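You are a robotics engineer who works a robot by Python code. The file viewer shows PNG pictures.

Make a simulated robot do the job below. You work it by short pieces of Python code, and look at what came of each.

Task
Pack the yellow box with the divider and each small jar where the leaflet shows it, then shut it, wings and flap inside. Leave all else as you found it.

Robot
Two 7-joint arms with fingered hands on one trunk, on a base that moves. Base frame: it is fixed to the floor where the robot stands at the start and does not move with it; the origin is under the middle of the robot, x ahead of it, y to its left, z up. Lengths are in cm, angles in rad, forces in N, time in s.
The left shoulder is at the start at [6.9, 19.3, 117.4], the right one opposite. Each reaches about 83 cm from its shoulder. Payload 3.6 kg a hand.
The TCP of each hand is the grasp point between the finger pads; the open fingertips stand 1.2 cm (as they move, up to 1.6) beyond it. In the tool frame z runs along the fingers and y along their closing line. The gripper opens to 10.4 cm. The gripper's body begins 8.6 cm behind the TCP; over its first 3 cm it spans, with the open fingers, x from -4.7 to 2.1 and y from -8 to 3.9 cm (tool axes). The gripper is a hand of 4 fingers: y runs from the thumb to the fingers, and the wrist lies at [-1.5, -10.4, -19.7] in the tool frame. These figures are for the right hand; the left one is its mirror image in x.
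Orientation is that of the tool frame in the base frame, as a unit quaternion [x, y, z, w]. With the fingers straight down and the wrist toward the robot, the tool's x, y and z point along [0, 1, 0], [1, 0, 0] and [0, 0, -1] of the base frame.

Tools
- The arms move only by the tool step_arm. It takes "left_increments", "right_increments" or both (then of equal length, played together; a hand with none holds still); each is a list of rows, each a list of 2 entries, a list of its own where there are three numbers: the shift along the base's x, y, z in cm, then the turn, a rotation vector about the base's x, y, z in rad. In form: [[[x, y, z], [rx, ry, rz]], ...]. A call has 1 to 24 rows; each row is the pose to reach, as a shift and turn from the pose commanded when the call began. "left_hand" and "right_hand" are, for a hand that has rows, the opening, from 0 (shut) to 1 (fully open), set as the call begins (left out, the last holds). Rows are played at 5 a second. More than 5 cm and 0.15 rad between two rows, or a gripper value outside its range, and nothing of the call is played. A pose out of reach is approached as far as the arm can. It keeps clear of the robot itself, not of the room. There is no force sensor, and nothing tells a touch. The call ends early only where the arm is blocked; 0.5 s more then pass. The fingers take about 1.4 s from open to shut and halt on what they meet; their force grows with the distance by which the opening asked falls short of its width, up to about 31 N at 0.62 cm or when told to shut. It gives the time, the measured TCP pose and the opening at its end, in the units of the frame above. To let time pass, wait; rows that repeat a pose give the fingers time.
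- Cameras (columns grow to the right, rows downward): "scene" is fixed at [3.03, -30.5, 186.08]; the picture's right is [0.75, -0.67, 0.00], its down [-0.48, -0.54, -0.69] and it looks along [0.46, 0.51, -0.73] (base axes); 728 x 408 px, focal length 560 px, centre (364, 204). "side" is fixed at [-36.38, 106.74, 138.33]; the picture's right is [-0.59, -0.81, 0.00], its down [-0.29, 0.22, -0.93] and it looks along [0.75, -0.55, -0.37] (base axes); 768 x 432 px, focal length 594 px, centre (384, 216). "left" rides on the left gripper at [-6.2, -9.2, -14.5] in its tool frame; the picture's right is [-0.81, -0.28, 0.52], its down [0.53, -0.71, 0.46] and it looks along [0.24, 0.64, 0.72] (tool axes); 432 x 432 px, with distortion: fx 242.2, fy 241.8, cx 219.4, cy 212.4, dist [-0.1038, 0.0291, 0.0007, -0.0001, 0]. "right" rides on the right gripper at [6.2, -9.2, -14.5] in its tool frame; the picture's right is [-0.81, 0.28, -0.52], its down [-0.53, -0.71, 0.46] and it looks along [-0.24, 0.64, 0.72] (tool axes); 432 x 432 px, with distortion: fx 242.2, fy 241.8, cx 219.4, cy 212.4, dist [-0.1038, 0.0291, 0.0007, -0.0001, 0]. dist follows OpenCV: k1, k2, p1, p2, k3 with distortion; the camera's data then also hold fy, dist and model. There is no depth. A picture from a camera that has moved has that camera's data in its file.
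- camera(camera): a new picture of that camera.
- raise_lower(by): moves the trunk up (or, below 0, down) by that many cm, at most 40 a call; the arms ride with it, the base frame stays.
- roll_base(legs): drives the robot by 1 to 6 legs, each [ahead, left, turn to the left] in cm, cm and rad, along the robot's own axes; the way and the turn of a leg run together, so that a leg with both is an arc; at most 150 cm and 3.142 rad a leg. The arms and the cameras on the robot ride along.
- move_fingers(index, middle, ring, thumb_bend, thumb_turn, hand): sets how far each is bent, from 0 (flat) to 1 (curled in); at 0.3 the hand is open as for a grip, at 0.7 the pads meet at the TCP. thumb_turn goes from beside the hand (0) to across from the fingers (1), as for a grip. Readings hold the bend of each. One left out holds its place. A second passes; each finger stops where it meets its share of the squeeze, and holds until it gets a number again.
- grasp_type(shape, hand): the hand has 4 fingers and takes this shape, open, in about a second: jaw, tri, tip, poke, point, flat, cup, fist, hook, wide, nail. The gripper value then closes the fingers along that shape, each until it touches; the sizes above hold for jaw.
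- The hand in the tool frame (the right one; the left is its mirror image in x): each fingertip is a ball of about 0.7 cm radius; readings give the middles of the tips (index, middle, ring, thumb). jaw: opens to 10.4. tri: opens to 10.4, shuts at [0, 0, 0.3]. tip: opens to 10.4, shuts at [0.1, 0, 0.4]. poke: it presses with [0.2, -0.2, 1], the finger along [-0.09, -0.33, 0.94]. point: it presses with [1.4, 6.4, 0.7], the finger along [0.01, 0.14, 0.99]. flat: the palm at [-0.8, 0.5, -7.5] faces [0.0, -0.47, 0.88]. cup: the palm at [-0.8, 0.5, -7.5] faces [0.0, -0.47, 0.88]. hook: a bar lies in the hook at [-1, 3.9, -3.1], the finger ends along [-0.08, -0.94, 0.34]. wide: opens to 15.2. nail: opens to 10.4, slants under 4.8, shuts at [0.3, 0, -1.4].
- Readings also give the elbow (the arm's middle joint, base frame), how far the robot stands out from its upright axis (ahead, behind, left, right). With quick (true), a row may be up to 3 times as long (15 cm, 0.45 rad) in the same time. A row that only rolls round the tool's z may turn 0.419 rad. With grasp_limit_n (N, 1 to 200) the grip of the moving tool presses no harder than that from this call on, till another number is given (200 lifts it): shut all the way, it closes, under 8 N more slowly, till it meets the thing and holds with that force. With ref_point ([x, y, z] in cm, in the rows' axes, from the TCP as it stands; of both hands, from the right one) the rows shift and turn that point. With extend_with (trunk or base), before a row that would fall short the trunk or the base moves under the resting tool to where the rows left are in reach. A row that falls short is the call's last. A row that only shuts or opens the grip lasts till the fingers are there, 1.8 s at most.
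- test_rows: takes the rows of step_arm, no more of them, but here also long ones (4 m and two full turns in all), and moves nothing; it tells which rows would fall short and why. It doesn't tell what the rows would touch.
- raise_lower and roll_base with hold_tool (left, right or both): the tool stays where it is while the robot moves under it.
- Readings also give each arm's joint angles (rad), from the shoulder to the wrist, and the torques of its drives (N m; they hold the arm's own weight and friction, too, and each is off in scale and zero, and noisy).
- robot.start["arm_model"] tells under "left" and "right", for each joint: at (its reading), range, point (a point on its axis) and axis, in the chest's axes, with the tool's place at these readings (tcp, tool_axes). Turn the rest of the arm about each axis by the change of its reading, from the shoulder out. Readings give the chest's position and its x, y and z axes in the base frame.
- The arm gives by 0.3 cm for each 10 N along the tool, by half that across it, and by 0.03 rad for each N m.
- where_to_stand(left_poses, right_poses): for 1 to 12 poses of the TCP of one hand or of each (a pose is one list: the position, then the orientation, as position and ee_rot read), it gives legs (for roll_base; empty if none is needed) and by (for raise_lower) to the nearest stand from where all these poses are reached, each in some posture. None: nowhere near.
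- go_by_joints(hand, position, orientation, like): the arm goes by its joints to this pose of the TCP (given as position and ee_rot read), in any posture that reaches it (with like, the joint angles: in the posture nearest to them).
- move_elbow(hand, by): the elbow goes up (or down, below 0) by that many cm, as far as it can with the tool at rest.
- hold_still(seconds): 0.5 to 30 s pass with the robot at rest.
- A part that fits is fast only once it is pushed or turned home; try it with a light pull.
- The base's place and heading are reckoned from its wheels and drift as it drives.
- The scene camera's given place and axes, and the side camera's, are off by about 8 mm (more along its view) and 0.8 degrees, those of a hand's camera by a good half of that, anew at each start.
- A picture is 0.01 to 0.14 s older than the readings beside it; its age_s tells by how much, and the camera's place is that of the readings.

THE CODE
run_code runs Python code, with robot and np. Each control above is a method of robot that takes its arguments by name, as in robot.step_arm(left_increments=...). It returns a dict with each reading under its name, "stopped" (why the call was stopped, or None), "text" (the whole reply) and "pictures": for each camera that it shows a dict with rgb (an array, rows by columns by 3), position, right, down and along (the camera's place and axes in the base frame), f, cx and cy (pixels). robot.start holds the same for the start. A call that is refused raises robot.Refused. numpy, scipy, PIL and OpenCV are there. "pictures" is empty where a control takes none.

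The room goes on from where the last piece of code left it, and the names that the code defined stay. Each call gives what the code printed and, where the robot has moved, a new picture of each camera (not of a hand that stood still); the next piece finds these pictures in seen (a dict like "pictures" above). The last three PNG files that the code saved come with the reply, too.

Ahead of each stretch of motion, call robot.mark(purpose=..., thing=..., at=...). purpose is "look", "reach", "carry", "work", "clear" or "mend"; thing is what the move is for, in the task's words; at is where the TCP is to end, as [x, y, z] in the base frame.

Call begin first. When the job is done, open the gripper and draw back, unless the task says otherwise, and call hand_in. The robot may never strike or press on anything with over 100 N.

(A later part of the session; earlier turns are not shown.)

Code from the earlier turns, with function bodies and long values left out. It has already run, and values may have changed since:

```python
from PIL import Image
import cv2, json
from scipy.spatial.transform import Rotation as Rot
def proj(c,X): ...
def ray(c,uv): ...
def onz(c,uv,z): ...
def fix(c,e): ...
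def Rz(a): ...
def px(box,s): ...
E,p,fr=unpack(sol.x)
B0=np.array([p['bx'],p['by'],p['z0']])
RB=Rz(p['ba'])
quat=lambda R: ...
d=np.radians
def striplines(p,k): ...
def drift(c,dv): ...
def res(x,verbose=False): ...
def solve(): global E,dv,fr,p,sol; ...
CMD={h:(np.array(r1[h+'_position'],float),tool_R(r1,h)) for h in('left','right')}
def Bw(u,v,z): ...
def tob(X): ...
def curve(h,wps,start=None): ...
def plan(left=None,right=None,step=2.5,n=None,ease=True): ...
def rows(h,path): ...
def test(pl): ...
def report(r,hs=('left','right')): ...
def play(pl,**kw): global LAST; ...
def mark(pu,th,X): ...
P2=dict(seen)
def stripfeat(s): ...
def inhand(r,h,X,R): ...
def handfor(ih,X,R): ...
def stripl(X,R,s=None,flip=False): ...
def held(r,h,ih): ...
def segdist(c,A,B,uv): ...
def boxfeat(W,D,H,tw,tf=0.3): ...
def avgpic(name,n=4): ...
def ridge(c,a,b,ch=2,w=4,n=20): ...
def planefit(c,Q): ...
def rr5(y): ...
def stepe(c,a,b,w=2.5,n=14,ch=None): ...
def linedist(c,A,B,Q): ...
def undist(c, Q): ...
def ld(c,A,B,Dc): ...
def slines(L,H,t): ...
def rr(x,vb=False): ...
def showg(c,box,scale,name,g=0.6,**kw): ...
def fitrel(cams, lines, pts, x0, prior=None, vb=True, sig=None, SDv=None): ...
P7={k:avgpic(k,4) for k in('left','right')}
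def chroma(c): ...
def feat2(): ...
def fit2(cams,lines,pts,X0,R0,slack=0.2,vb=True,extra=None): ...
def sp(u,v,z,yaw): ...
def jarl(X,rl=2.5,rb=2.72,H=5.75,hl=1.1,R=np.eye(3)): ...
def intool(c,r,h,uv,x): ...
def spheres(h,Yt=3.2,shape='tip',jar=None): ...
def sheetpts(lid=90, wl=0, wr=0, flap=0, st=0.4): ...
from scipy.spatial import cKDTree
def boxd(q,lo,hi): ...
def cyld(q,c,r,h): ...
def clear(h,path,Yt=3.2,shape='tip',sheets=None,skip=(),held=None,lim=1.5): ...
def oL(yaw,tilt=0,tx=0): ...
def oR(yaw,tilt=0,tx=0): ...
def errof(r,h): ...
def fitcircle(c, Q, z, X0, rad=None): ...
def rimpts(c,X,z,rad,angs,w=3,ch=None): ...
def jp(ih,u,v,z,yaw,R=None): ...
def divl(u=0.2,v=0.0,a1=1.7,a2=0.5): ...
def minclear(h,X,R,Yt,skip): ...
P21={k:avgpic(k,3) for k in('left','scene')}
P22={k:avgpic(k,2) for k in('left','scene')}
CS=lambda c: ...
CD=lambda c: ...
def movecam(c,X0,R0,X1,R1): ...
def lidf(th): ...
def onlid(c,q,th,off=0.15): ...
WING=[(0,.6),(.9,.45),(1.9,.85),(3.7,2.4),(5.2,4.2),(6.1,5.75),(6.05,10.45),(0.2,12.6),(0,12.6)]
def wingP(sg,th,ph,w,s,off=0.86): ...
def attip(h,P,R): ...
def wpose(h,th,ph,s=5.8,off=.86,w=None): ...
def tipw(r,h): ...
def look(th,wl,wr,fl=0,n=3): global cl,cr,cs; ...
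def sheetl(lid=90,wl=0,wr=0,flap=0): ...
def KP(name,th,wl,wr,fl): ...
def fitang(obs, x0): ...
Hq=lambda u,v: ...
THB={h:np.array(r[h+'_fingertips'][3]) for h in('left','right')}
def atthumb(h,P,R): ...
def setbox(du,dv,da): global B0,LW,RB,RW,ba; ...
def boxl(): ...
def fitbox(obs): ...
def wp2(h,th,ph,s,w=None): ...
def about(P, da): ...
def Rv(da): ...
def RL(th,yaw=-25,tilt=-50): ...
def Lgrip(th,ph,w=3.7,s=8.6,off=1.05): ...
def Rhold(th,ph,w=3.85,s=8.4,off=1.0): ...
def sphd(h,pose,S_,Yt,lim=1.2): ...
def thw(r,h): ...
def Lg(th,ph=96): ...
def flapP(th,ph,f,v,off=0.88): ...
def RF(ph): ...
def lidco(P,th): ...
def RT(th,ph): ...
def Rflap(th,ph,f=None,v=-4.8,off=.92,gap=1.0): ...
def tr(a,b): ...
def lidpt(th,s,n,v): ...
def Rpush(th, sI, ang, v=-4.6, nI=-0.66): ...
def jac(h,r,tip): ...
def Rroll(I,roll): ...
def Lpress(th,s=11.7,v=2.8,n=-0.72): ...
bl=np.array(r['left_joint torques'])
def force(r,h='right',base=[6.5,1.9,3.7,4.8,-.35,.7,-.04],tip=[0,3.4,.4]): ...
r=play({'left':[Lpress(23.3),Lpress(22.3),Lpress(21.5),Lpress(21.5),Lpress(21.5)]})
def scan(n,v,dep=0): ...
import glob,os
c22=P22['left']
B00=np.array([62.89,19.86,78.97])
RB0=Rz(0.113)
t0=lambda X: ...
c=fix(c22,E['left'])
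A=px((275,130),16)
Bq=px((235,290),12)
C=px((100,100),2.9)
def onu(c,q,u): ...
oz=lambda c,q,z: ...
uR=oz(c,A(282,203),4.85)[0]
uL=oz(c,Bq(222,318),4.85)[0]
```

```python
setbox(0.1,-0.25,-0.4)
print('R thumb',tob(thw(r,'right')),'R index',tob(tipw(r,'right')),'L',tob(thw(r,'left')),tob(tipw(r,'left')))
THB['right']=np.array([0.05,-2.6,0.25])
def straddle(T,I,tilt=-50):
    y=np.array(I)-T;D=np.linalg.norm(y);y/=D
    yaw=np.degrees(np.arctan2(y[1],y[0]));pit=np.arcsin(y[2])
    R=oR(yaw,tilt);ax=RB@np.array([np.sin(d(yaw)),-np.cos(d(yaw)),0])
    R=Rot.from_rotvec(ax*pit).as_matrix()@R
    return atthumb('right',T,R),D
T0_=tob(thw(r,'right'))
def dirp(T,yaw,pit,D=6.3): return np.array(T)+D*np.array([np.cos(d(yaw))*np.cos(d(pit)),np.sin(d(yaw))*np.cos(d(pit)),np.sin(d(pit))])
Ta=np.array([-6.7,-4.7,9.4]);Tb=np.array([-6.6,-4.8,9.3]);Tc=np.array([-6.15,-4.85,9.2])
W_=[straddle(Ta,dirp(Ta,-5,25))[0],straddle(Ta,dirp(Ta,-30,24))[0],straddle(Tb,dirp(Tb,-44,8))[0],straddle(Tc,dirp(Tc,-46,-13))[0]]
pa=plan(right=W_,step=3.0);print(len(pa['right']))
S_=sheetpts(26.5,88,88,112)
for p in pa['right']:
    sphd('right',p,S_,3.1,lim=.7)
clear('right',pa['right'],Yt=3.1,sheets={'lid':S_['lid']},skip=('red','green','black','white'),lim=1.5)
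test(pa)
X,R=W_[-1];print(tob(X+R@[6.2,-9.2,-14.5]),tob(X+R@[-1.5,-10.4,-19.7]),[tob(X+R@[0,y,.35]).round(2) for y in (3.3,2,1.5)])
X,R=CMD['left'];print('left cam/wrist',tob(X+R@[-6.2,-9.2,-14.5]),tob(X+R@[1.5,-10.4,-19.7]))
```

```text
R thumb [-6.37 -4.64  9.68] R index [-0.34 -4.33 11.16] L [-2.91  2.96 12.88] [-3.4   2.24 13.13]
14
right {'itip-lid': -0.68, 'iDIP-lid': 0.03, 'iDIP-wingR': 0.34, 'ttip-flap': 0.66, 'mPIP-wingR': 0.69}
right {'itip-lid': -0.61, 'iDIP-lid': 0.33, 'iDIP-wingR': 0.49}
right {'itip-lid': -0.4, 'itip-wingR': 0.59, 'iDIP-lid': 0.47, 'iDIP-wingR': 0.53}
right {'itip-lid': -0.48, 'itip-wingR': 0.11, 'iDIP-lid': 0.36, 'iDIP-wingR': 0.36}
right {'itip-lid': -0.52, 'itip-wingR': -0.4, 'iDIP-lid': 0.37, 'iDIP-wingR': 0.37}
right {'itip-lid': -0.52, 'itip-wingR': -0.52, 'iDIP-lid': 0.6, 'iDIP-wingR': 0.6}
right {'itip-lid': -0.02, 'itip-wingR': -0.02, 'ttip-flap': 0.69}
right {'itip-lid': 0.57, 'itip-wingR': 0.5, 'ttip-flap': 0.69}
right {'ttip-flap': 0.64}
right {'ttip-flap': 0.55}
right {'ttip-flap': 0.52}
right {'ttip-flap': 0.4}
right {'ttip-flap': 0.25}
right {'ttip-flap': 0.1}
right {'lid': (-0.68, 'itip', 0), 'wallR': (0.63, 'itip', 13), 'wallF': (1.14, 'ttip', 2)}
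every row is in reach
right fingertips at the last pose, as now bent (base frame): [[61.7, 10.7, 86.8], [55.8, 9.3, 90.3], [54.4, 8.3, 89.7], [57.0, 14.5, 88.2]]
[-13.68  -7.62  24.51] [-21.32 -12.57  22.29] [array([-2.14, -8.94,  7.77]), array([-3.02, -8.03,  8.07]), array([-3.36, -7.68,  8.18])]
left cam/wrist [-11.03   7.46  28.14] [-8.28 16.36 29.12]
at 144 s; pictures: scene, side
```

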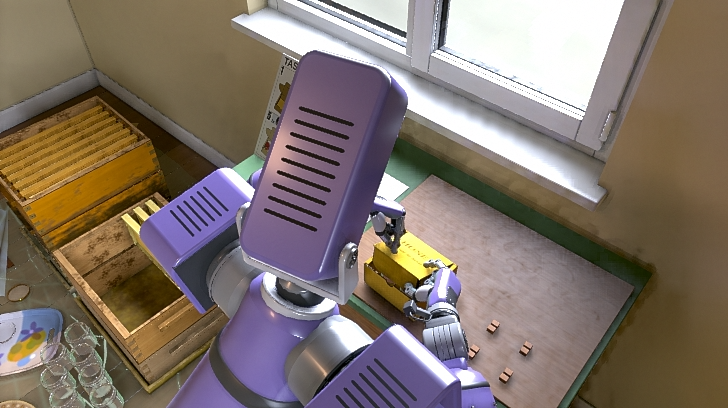

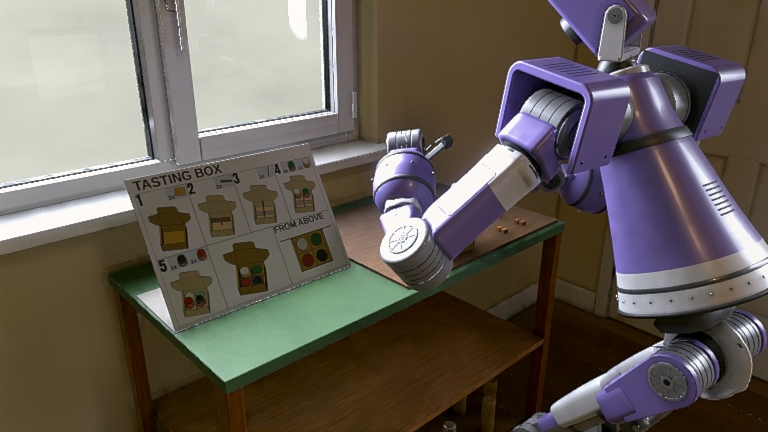

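```python
Ta=np.array([-6.4,-4.7,9.45]);Tb=np.array([-6.3,-4.85,9.4]);Tc=np.array([-5.9,-5.05,9.25])
W_=[straddle(Ta,dirp(Ta,-4,29))[0],straddle(Ta,dirp(Ta,-27,37))[0],straddle(Tb,dirp(Tb,-47,22))[0],straddle(Tc,dirp(Tc,-48.5,-14))[0]]
pa=plan(right=W_,step=3.3);print(len(pa['right']))
S_=sheetpts(26.3,88,88,112)
for p in pa['right']:
    X,R=p;I=tob(X+R@[0,3.45,.4]);print(I.round(1),round(float(min(cKDTree(S_[k]).query(I)[0] for k in('lid','wingR'))),2),end='; ')
print()
clear('right',pa['right'][2:],Yt=3.3,sheets={'lid':S_['lid'],'wingR':S_['wingR']},skip=('red','green','black','white'),lim=1.5)
test(pa)
XL=CMD['left'][0];print(tob(XL))
```

```text
16
[-0.6 -4.7 11. ] 0.22; [-0.8 -4.8 11.6] 0.62; [-1.  -5.  12.2] 1.03; [-1.2 -5.3 12.5] 1.19; [-1.5 -5.9 12.7] 1.28; [-1.8 -6.5 12.9] 1.32; [-2.  -7.  12.9] 1.4; [-2.1 -7.7 12.5] 1.59; [-2.2 -8.4 12.1] 2.03; [-2.4 -8.9 11.6] 2.52; [-2.3 -9.1 10.9] 2.7; [-2.2 -9.3 10.2] 2.84; [-2.1 -9.4  9.5] 2.9; [-2.1 -9.4  8.8] 2.92; [-2.  -9.4  8.2] 2.9; [-2.  -9.4  7.7] 2.85; 
right {'lid': (0.13, 'itip', 0), 'wingR': (0.42, 'itip', 3), 'wallR': (0.99, 'itip', 13), 'wallF': (0.99, 'ttip', 4)}
every row is in reach
right fingertips at the last pose, as now bent (base frame): [[61.8, 10.3, 86.8], [55.9, 9.1, 90.3], [54.4, 8.3, 89.7], [57.2, 14.3, 88.3]]
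[-3.22  2.42 12.43]
at 144 s; pictures: scene, side
```

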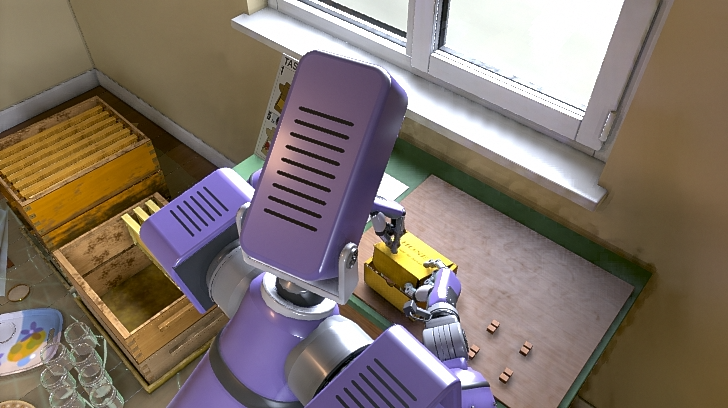

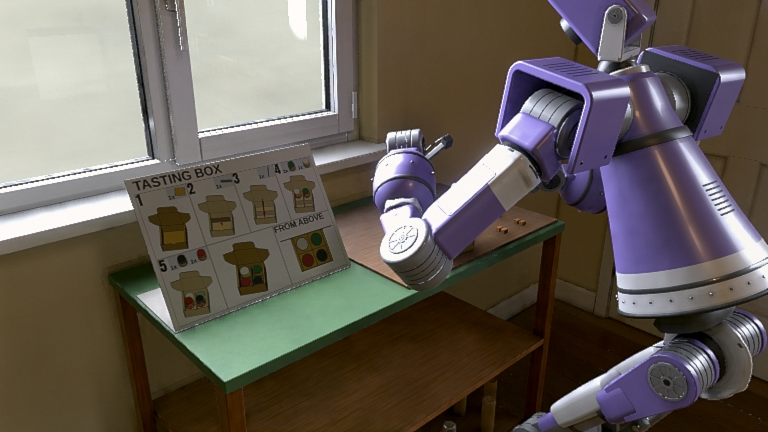

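```python
XL,RL_=CMD['left'];nrm=RB@lidf(25)[1]
n_=len(pa['right'])
pl={'right':pa['right'],'left':[(XL-nrm*0.6*min(1,(i+1)/3),RL_) for i in range(n_)]}
mark('mend','divider in the yellow box',W_[-1][0])
r=play(pl)
r=robot.move_fingers(index=0.63,hand='right');report(r,['right'])
force(r,'left',bl,[0,0,.4])
print('R thumb',tob(thw(r,'right')),'R index',tob(tipw(r,'right')))
cl=fix(avgpic('left',8),E['left']);cr=fix(avgpic('right',8),E['right'])
cl0,cr0=cl,cr
showg(cr,(120,150,330,360),4.5,'a.png',g=.65,pts=np.array([tipw(r,'right'),thw(r,'right')]))
showg(cl,(180,220,340,380),6,'b.png',g=.55)
```

```text
t 148.2 stopped None
right [58.93 12.46 87.87] box [-4.32 -7.04  8.9 ] err [0.05 0.08 0.16] [ 0.33 -0.13  0.14] gap 4.93 q [ 0.61  0.22 -0.93  2.32 -0.38 -1.58  2.05] elb [30.41, -16.26, 86.81]
   tips [[0.04, 3.04, 0.43], [-0.95, -0.41, -5.08], [-2.48, -0.63, -5.9], [-0.03, -3.32, 0.06]] bend [0.51, 0.96, 0.98, 0.5, 1.0] tq [6.55, -1.58, 1.99, 5.28, -0.73, 0.9, 0.04]
left [59.59 22.13 92.04] box [-2.95  2.56 13.07] err [0.01 0.14 0.09] [-0.03 -0.12  0.04] gap 0.0 q [ 0.67  0.87 -0.19  2.25  1.2  -1.24  0.51] elb [31.16, 50.77, 97.8]
   tips [[-0.3, -0.36, 0.11], [0.93, -0.25, -5.82], [2.56, -0.49, -6.62], [0.72, 0.29, 0.05]] bend [0.73, 1.0, 1.0, 0.7, 1.0] tq [5.62, 5.3, 3.89, 2.79, 0.25, 0.54, 0.03]
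t 149.5 stopped None
right [58.96 12.53 87.71] box [-4.28 -6.97  8.74] err [ 0.08  0.15 -0.  ] [ 0.22 -0.29  0.16] gap 3.12 q [ 0.61  0.23 -0.93  2.32 -0.38 -1.58  2.05] elb [30.46, -15.9, 87.07]
   tips [[0.6, 1.6, 0.43], [-0.95, -0.41, -5.08], [-2.48, -0.63, -5.9], [-0.07, -3.01, 0.18]] bend [0.63, 0.96, 0.98, 0.55, 1.0] tq [6.16, -1.42, 1.87, 5.15, -0.58, 0.84, 0.04]
left force by hand [-0.4 -0.5 -1.5]
R thumb [-6.19 -4.7   9.3 ] R index [-2.69 -7.69  8.53]
at 149 s; pictures: scene, right, side, a.png, b.png
```

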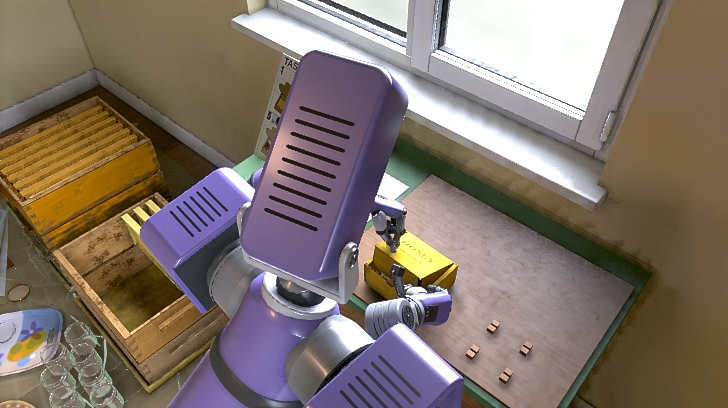

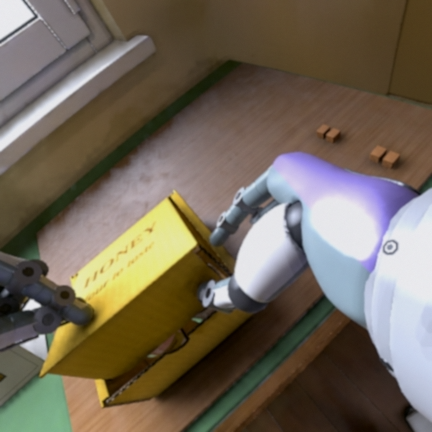

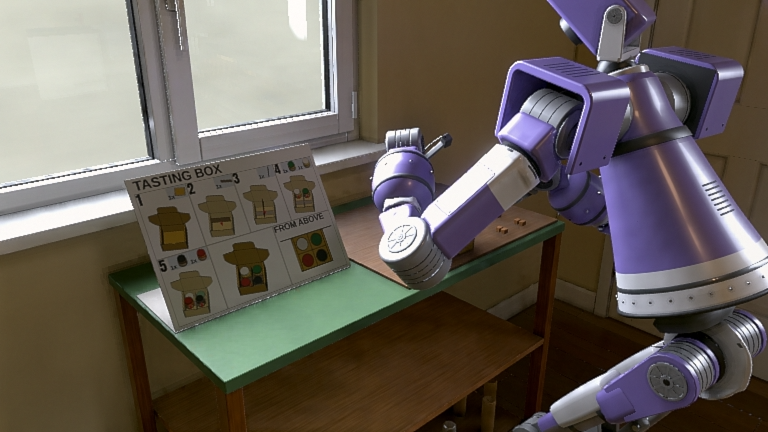

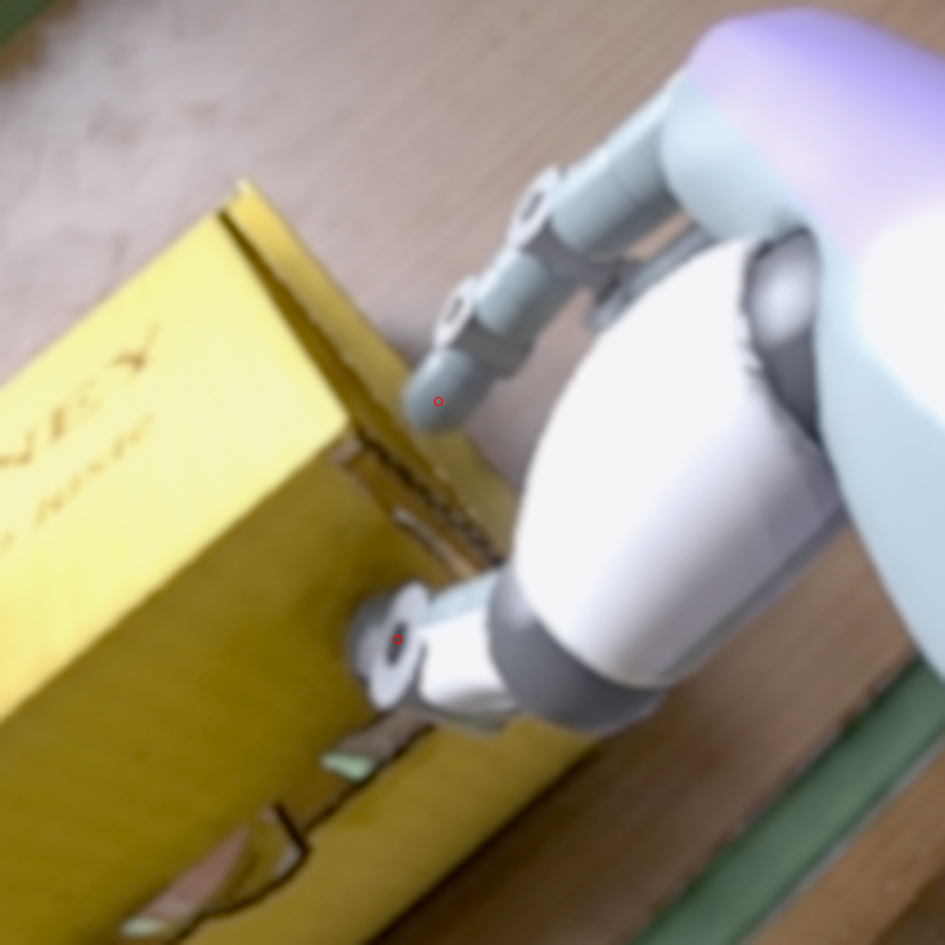

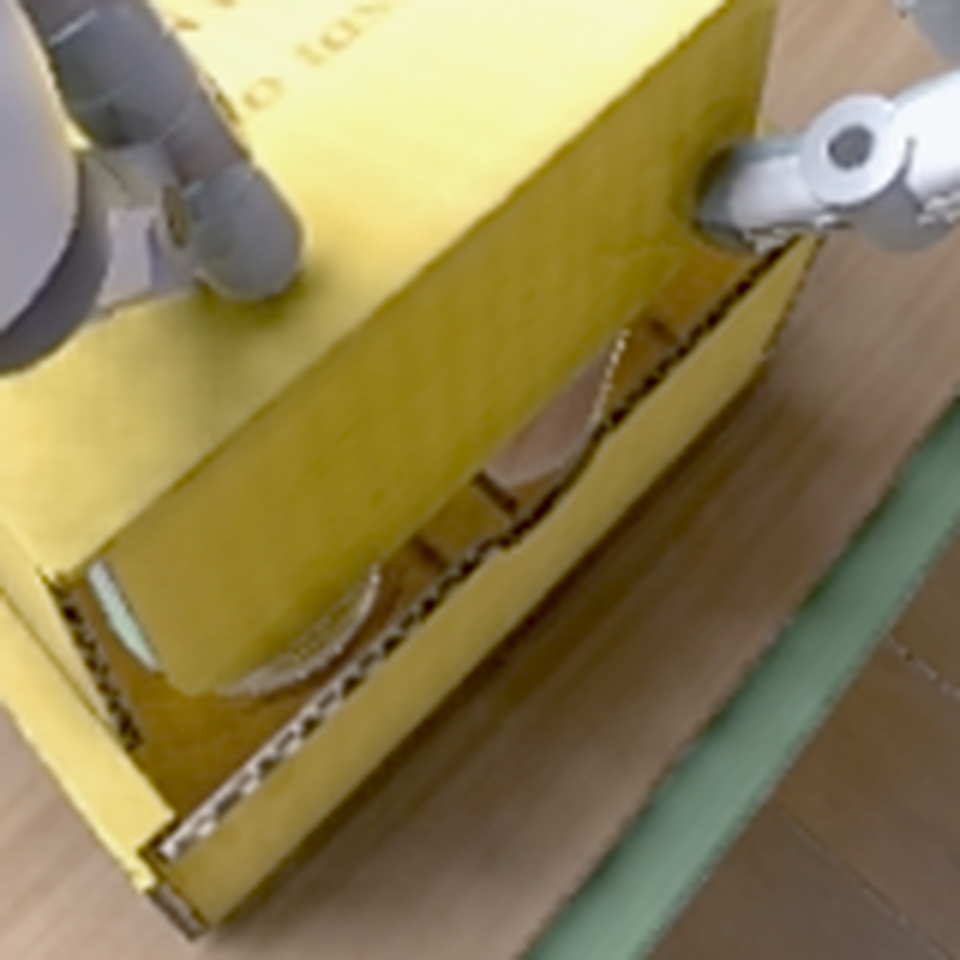

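```python
XR0,RR0=CMD['right']
def pushto(x,dz=-0.3): return (XR0+RB@np.array([0,x,dz]),RR0)
r=play({'right':[pushto(0.05),pushto(0.28),pushto(0.28)]})
print('R thumb',tob(thw(r,'right')),'R index',tob(tipw(r,'right')))
cl=fix(avgpic('left',10),E['left']);cr=fix(avgpic('right',10),E['right'])
def pair(c0,c1,box,s,name,g=.5):
    ims=[]
    for c in(c0,c1):
        showg(c,box,s,'t.png',g=g);ims.append(np.array(Image.open('t.png').convert('RGB')))
    os.remove('t.png')
    Image.fromarray(np.concatenate(ims,1)).save(name)
pair(cl0,cl,(235,272,290,335),9,'a.png')
pair(cr0,cr,(180,215,245,290),7.5,'b.png')
pair(cr0,cr,(145,315,210,370),7.5,'c.png')
```

```text
t 150.6 stopped None
right [58.96 12.72 87.54] box [-4.27 -6.78  8.57] err [0.1  0.06 0.13] [ 0.22 -0.29  0.16] gap 4.03 q [ 0.61  0.22 -0.94  2.3  -0.39 -1.57  2.06] elb [30.1, -15.6, 86.68]
   tips [[0.6, 1.6, 0.43], [-0.95, -0.41, -5.08], [-2.48, -0.63, -5.9], [-0.25, -3.88, 0.3]] bend [0.63, 0.96, 0.98, 0.53, 1.0] tq [6.55, -2.32, 2.03, 5.0, -0.7, 0.73, 0.04]
R thumb [-6.79 -3.85  9.13] R index [-2.67 -7.5   8.36]
at 151 s; pictures: scene, right, side, a.png, b.png, c.png
```

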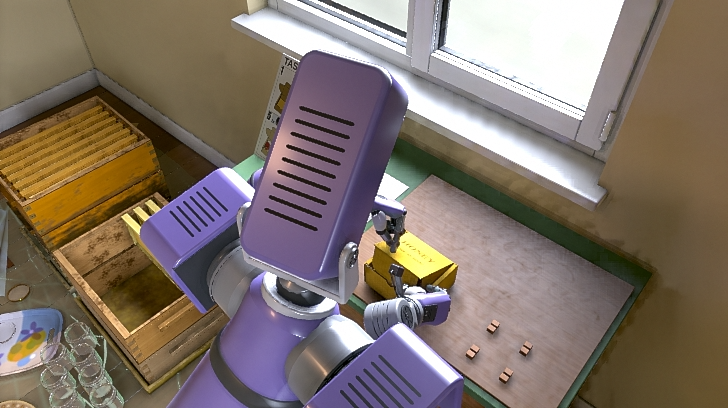

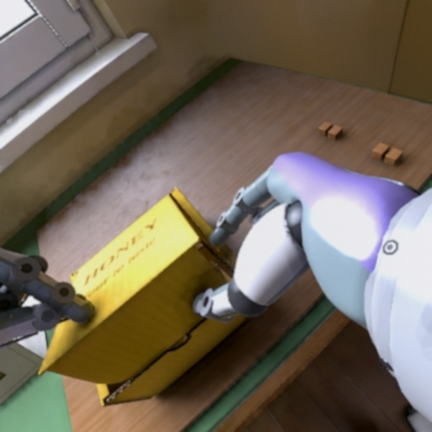

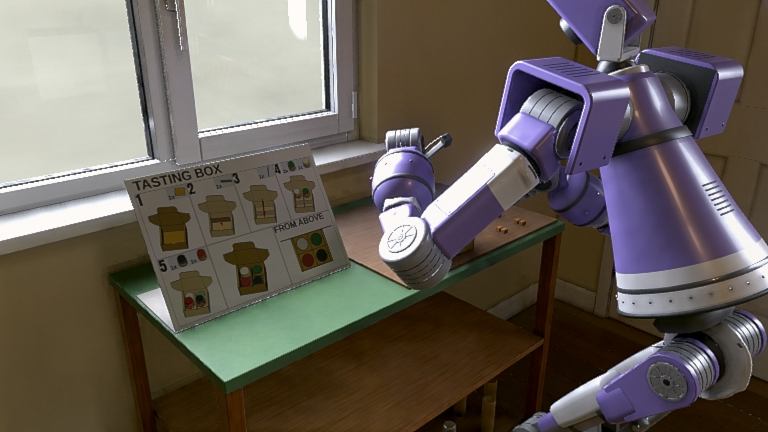

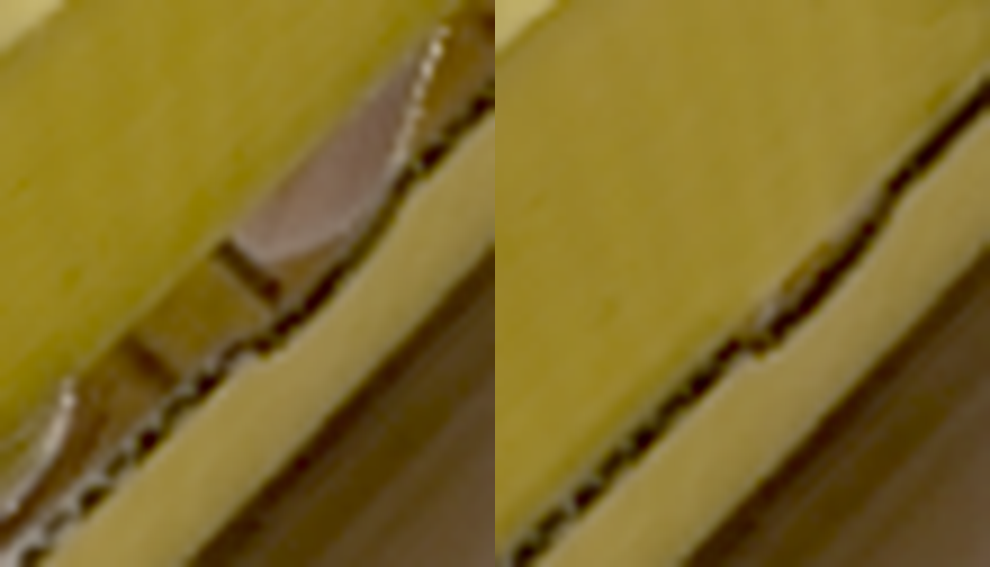

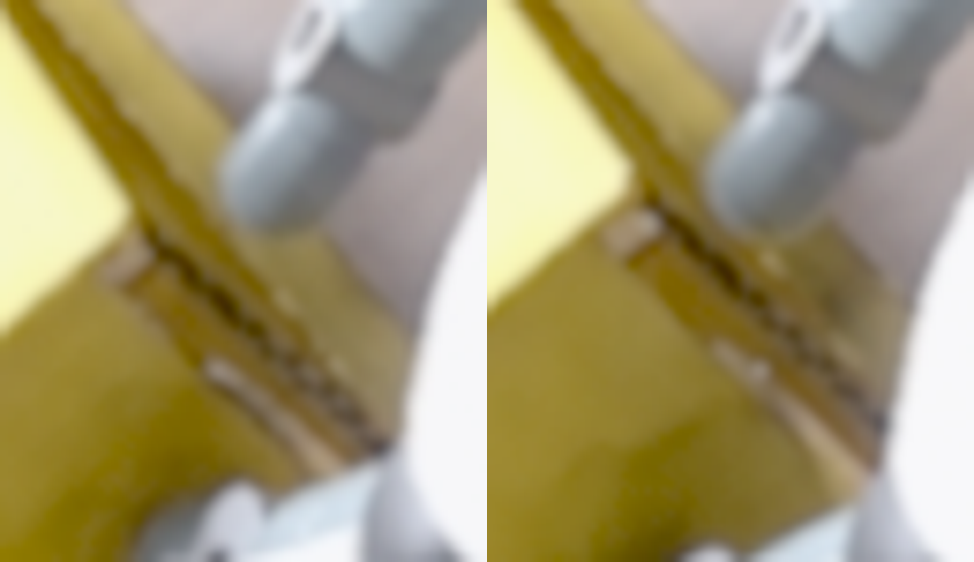

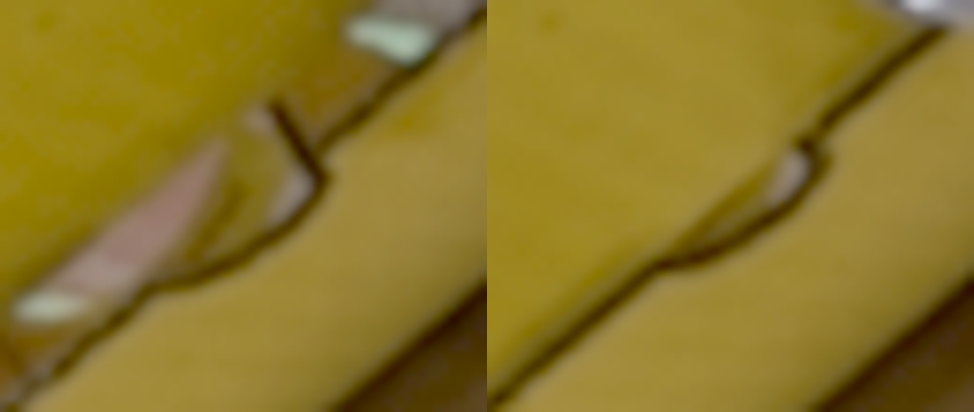

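```python
import inspect
print(CMD)
cs=robot.camera(camera='scene')
print(cs.keys())
```

```text
{'left': (array([59.58, 21.99, 91.95]), array([[ 0.31,  0.94, -0.16],
       [ 0.83, -0.35, -0.44],
       [-0.47,  0.  , -0.88]])), 'right': (array([58.86, 12.66, 87.41]), array([[ 0.58,  0.69,  0.42],
       [ 0.33, -0.68,  0.66],
       [ 0.74, -0.24, -0.62]]))}
dict_keys(['stopped', 'text', 'taken', 'pictures'])
at 151 s; pictures: none, as the robot has not moved
```

```python
cr=fix(avgpic('right',4),E['right']);cl=fix(avgpic('left',4),E['left']);cs=CS(avgpic('scene',4))
showg(cr,(0,0,432,432),2.4,'a.png',g=.7);showg(cl,(0,0,432,432),2.4,'b.png',g=.7);showg(cs,(345,165,505,325),6,'c.png',g=.8)
report(r)
print(tob(cr['position']),tob(cl['position']))
```

```text
t 150.6 stopped None
left [59.59 22.16 92.05] box [-2.95  2.59 13.08] err [0.01 0.17 0.1 ] [-0.03 -0.12  0.04] gap 0.0 q [ 0.67  0.87 -0.19  2.25  1.2  -1.24  0.51] elb [31.47, 50.49, 97.71]
   tips [[-0.36, -0.5, 0.12], [0.93, -0.25, -5.82], [2.56, -0.49, -6.62], [0.72, 0.29, 0.05]] bend [0.73, 1.0, 1.0, 0.7, 1.0] tq [5.07, 5.25, 3.54, 2.59, 0.21, 0.55, -0.02]
right [58.96 12.72 87.54] box [-4.27 -6.78  8.57] err [0.1  0.06 0.13] [ 0.22 -0.29  0.16] gap 4.03 q [ 0.61  0.22 -0.94  2.3  -0.39 -1.57  2.06] elb [30.1, -15.6, 86.68]
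   tips [[0.6, 1.6, 0.43], [-0.95, -0.41, -5.08], [-2.48, -0.63, -5.9], [-0.25, -3.88, 0.3]] bend [0.63, 0.96, 0.98, 0.53, 1.0] tq [6.55, -2.32, 2.03, 5.0, -0.7, 0.73, 0.04]
[-13.93  -7.2   25.1 ] [-10.59   7.59  28.52]
at 151 s; pictures: a.png, b.png, c.png
```

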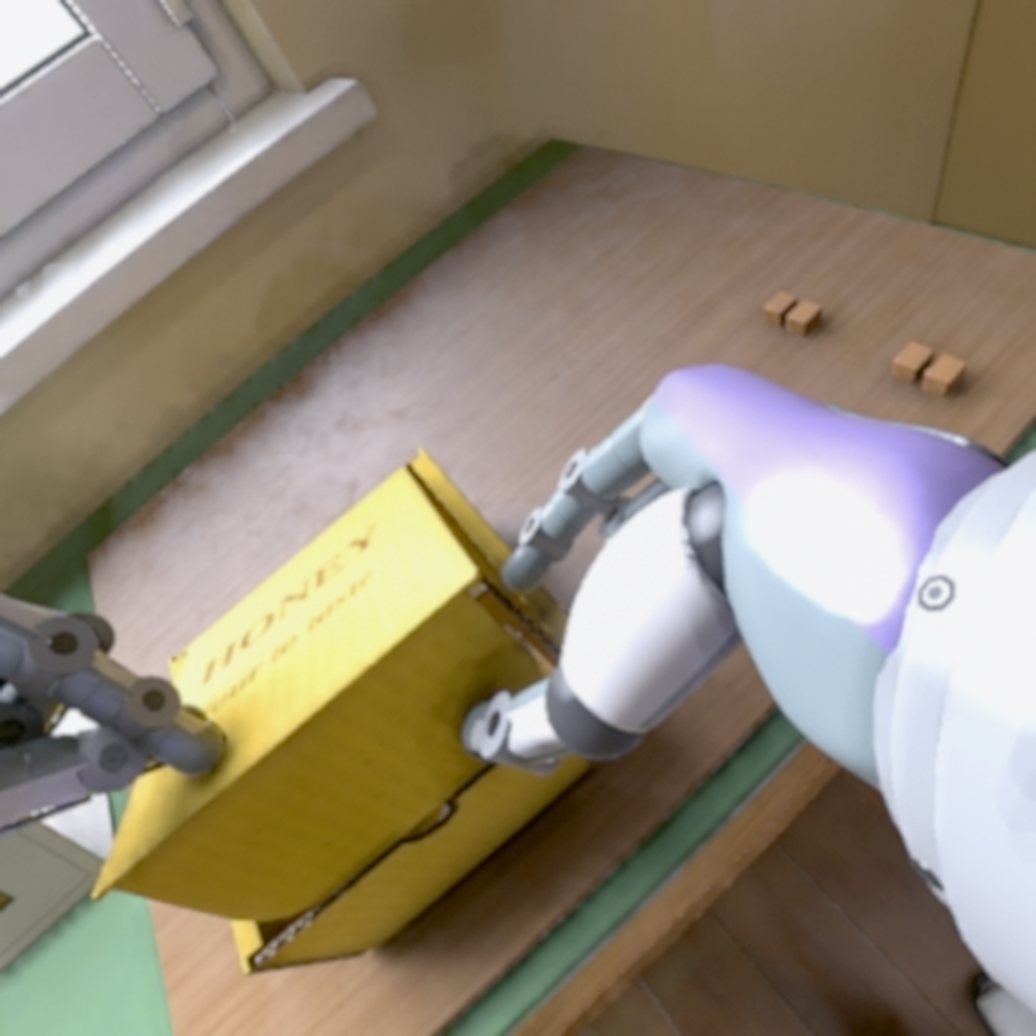

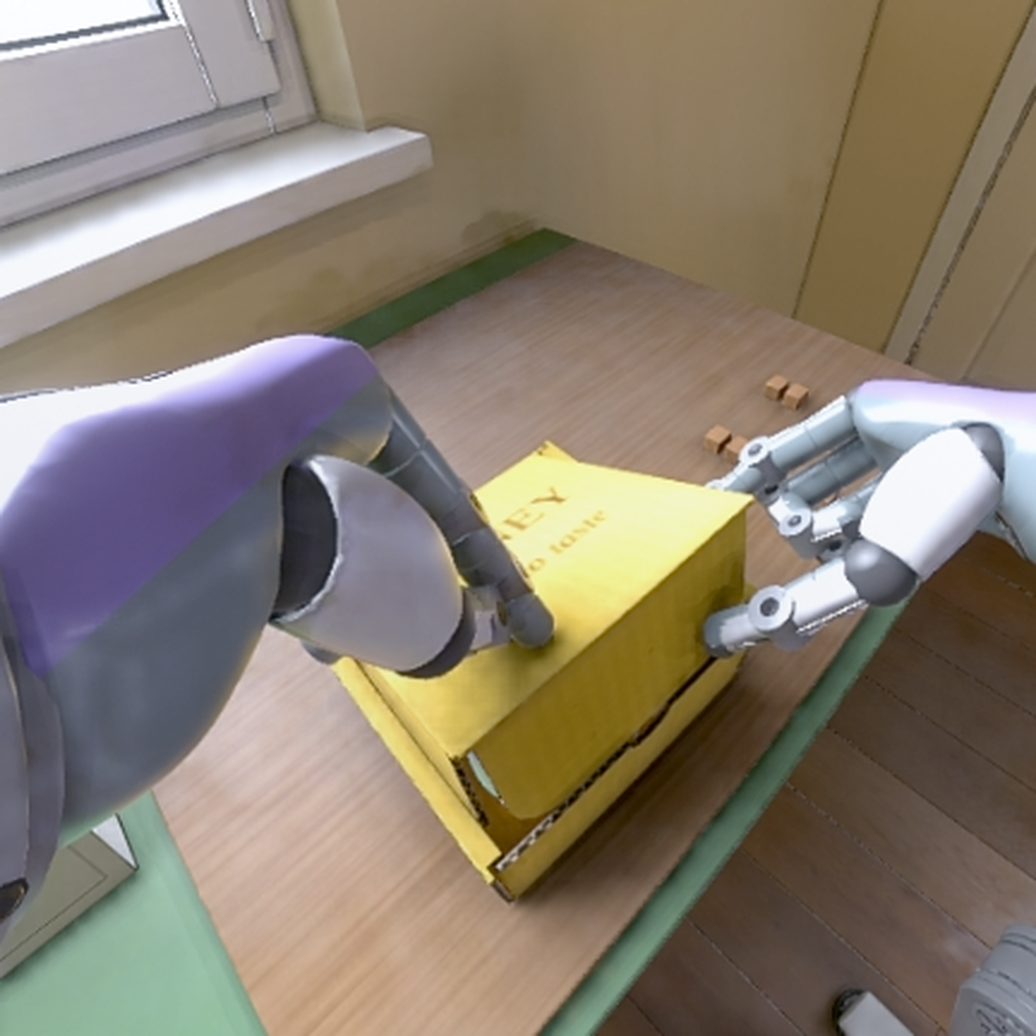

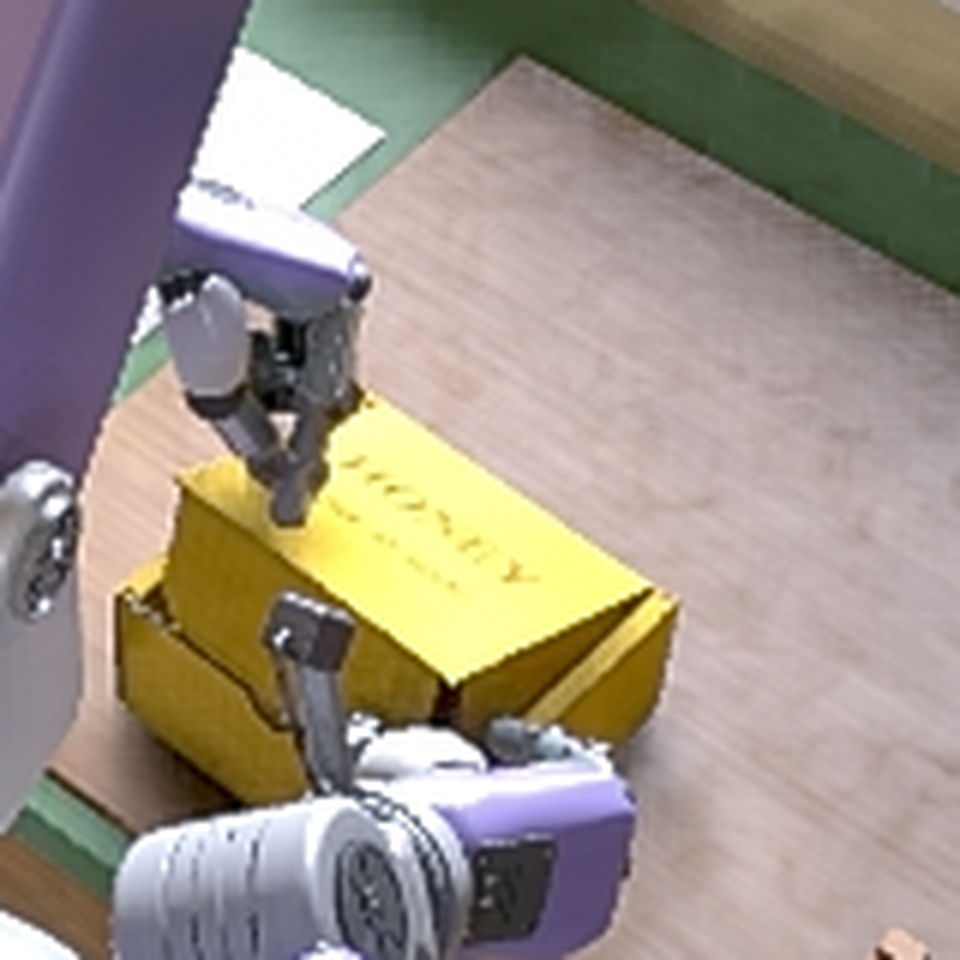

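```python
print(WING)
cl1,cr1,cs1=cl,cr,cs
X,R=pushto(0.42)
mark('mend','right wing of the yellow box',X)
r=play(plan(right=[(X,R)],n=2))
cr=fix(avgpic('right',4),E['right']);cl=fix(avgpic('left',4),E['left']);cs=CS(avgpic('scene',4))
print('tip',tob(tipw(r,'right')),'thumb',tob(thw(r,'right')))
force(r,'left',bl,[0,0,.4])
pair(cr1,cr,(175,205,250,295),7,'a.png');pair(cl1,cl,(180,260,320,380),4,'b.png');pair(cs1,cs,(415,250,470,305),9,'c.png')
```

```text
[(0, 0.6), (0.9, 0.45), (1.9, 0.85), (3.7, 2.4), (5.2, 4.2), (6.1, 5.75), (6.05, 10.45), (0.2, 12.6), (0, 12.6)]
t 151.5 stopped None
right [58.78 12.83 87.4 ] box [-4.44 -6.66  8.43] err [-0.07  0.03 -0.01] [ 0.09 -0.36  0.22] gap 2.56 q [ 0.61  0.21 -0.94  2.3  -0.39 -1.57  2.06] elb [30.27, -15.78, 86.99]
   tips [[0.57, 1.73, 0.38], [-0.95, -0.41, -5.08], [-2.48, -0.63, -5.9], [0.07, -2.43, 0.21]] bend [0.63, 0.96, 0.98, 0.57, 1.0] tq [6.06, -1.66, 2.47, 5.28, -0.69, 0.85, 0.05]
tip [-2.8  -7.51  8.21] thumb [-5.87 -4.75  8.93]
left force by hand [-1.2 -0.6 -1.5]
at 152 s; pictures: scene, side, a.png, b.png, c.png
```

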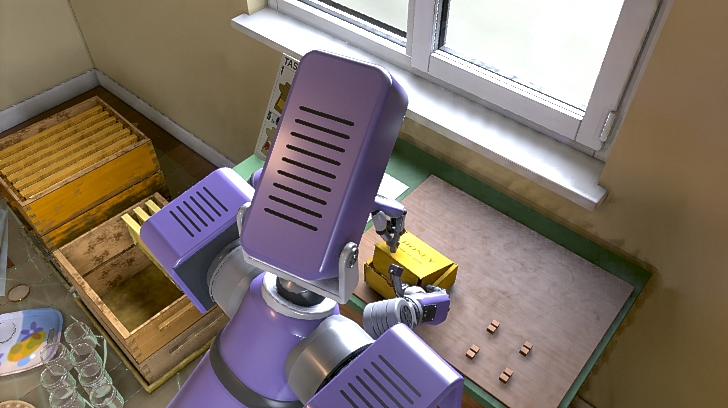

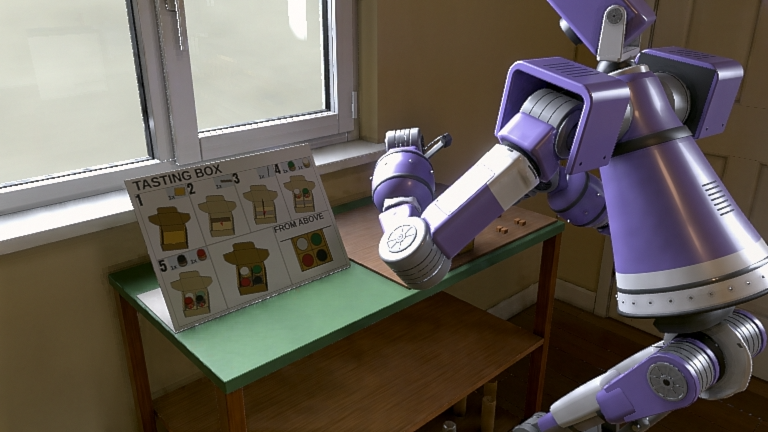

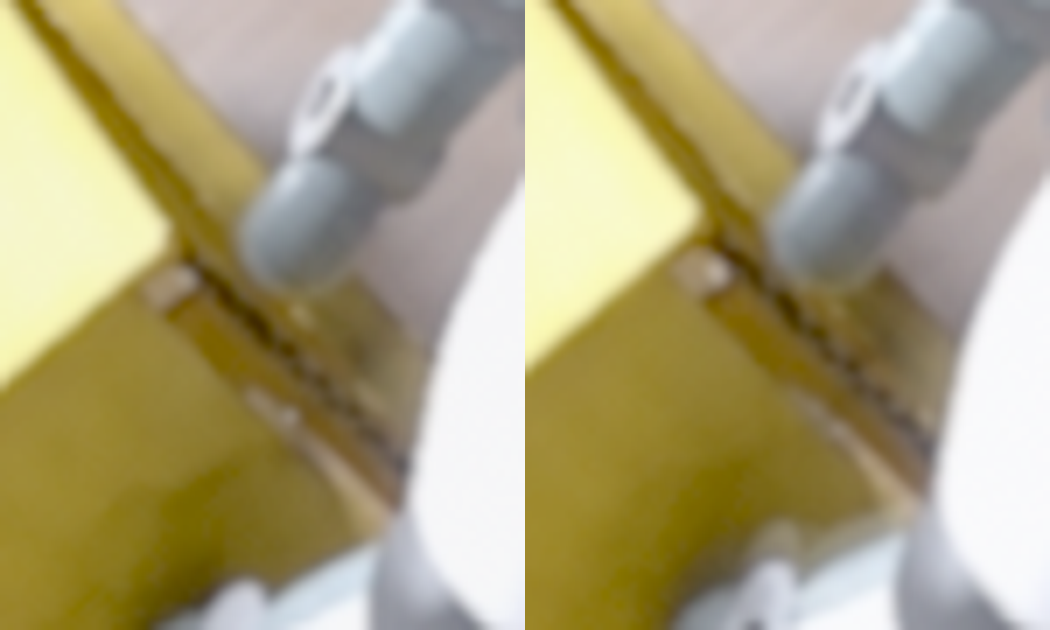

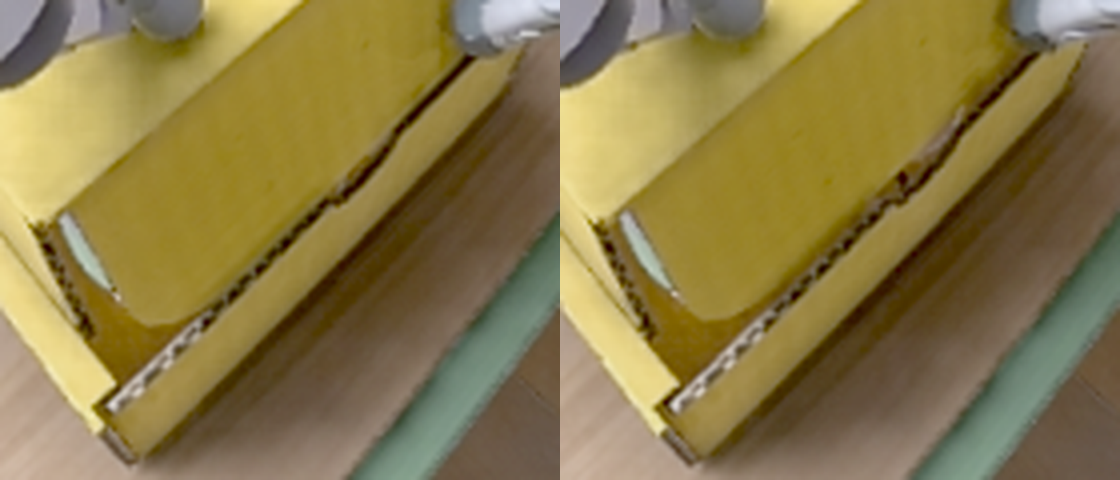

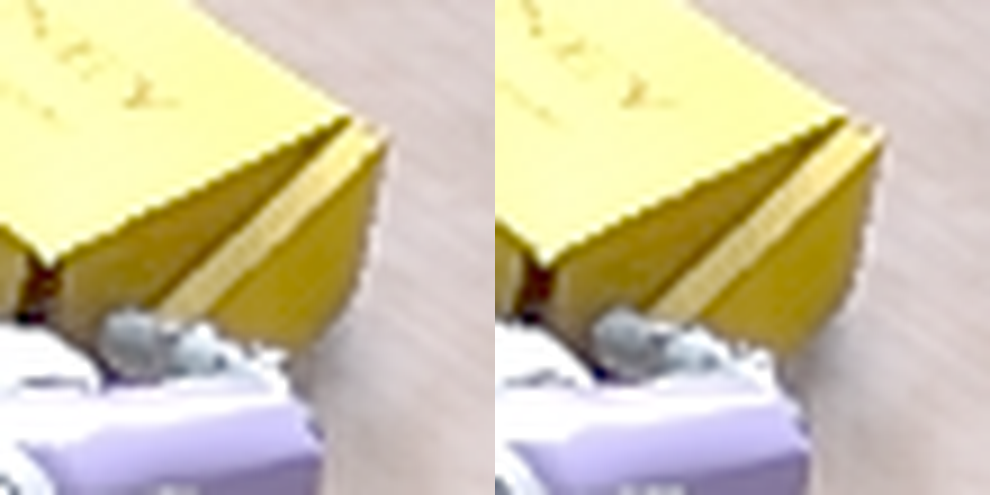

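```python
ims=[]
for i in range(4):
    q=robot.camera(camera='right')
    c=q['pictures']['right']
    print(q['text'][:200])
    ims.append(np.array(Image.fromarray(c['rgb']).crop((170,200,290,340)).resize((480,560),Image.LANCZOS)))
Image.fromarray(np.concatenate([np.concatenate(ims[:2],1),np.concatenate(ims[2:],1)],0)).save('a.png')
```

```text
taken
taken
taken
taken
at 152 s; pictures: a.png
```

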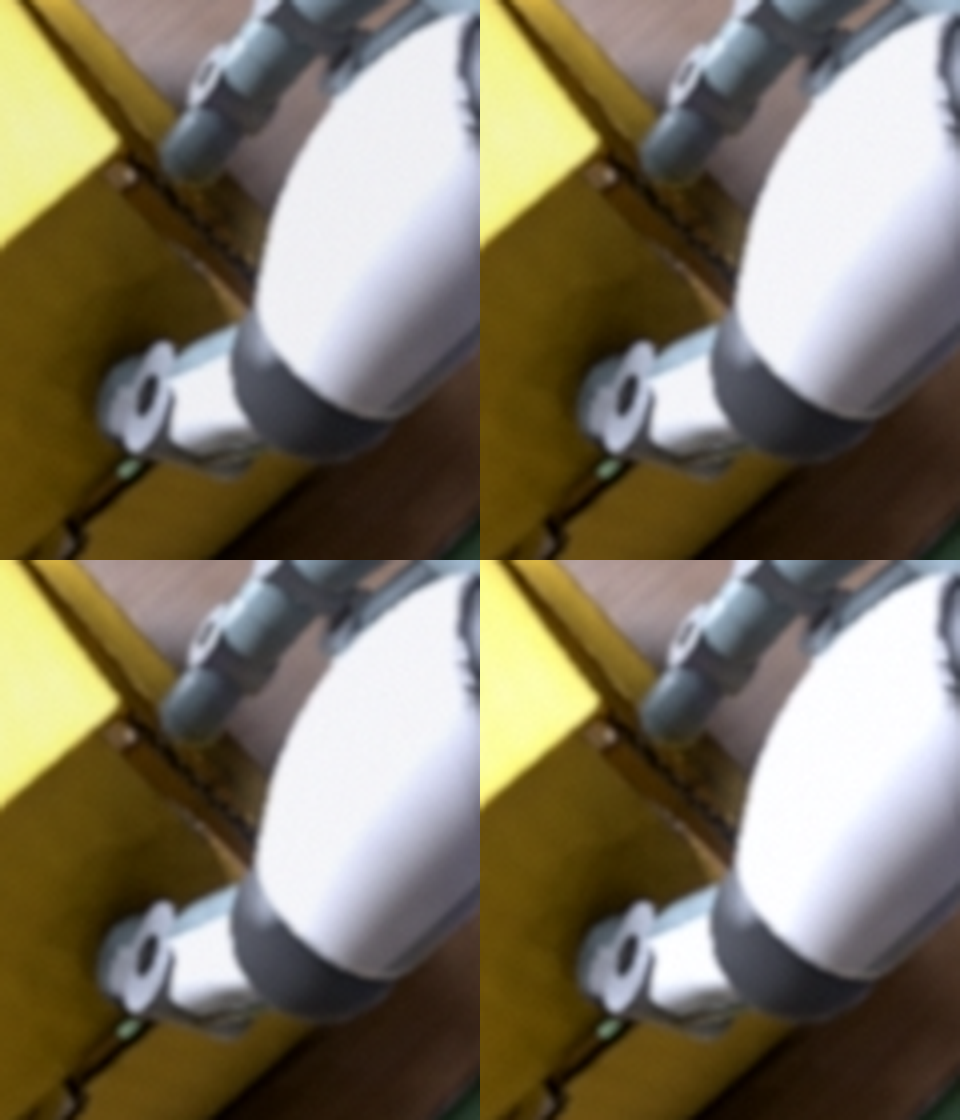

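```python
def rect(c,O,A,B,ra,rb,ppc=100,g=.5):
    a=np.arange(ra[0],ra[1],np.sign(ra[1]-ra[0])/ppc);b=np.arange(rb[0],rb[1],np.sign(rb[1]-rb[0])/ppc)
    aa,bb=np.meshgrid(a,b)
    P=np.array(O)+aa[...,None]*np.array(A)+bb[...,None]*np.array(B)
    W=B0+P.reshape(-1,3)@RB.T
    p=proj(c,W).reshape(len(b),len(a),2).astype(np.float32)
    im=cv2.remap(np.uint8(255*(c['rgb']/255.)**g),p[...,0]-PXO,p[...,1]-PXO,cv2.INTER_CUBIC)
    return im
PXO=0.5
print(Bw(1,2,3),B0+RB@[1,2,3])
cr=fix(avgpic('right',6),E['right'])
def wingedge(c,th=26):
    A=np.array(lidpt(th,12.6,-0.2,0));B=np.array(lidpt(th,10.45,-6.05,0))
    dd=(B-A)/np.linalg.norm(B-A)
    im=rect(c,A,[0,1,0],dd,(-5.3,-8.3),(-0.5,7),ppc=110)
    for v in(-6,-6.5,-7,-7.5):
        x=int((-5.3-v)*110);im[::8,x]=(255,0,0)
    return im
Image.fromarray(np.concatenate([wingedge(c) for c in(cr0,cr1,cr)],1)).save('a.png')
```

```text
[63.57 21.86 81.97] [63.57 21.86 81.97]
at 152 s; pictures: a.png
```

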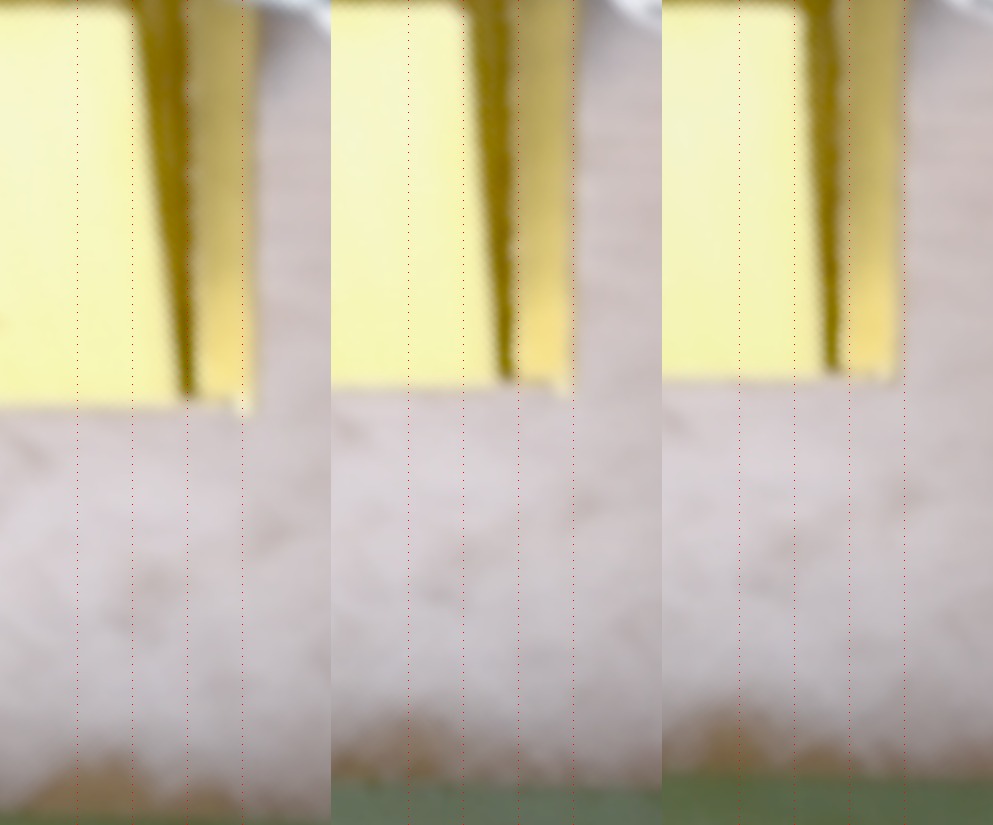

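```python
def wingedge(c,th=26):
    A=np.array(lidpt(th,12.6,0.2,0));B=np.array(lidpt(th,10.45,6.05,0))
    dd=(B-A)/np.linalg.norm(B-A)
    im=rect(c,A,[0,1,0],dd,(-5.3,-8.3),(-1,8),ppc=110)
    for v in(-6,-6.5,-7,-7.5):
        x=int((-5.3-v)*110);im[::8,x]=(255,0,0)
    return im
print(lidpt(26,12.6,.2,0),lidpt(26,10.45,6.05,0))
Image.fromarray(np.concatenate([wingedge(c) for c in(cr0,cr1,cr)],1)).save('a.png')
```

```text
[-4.51  0.   12.49] [-5.14  0.    6.29]
at 152 s; pictures: a.png
```

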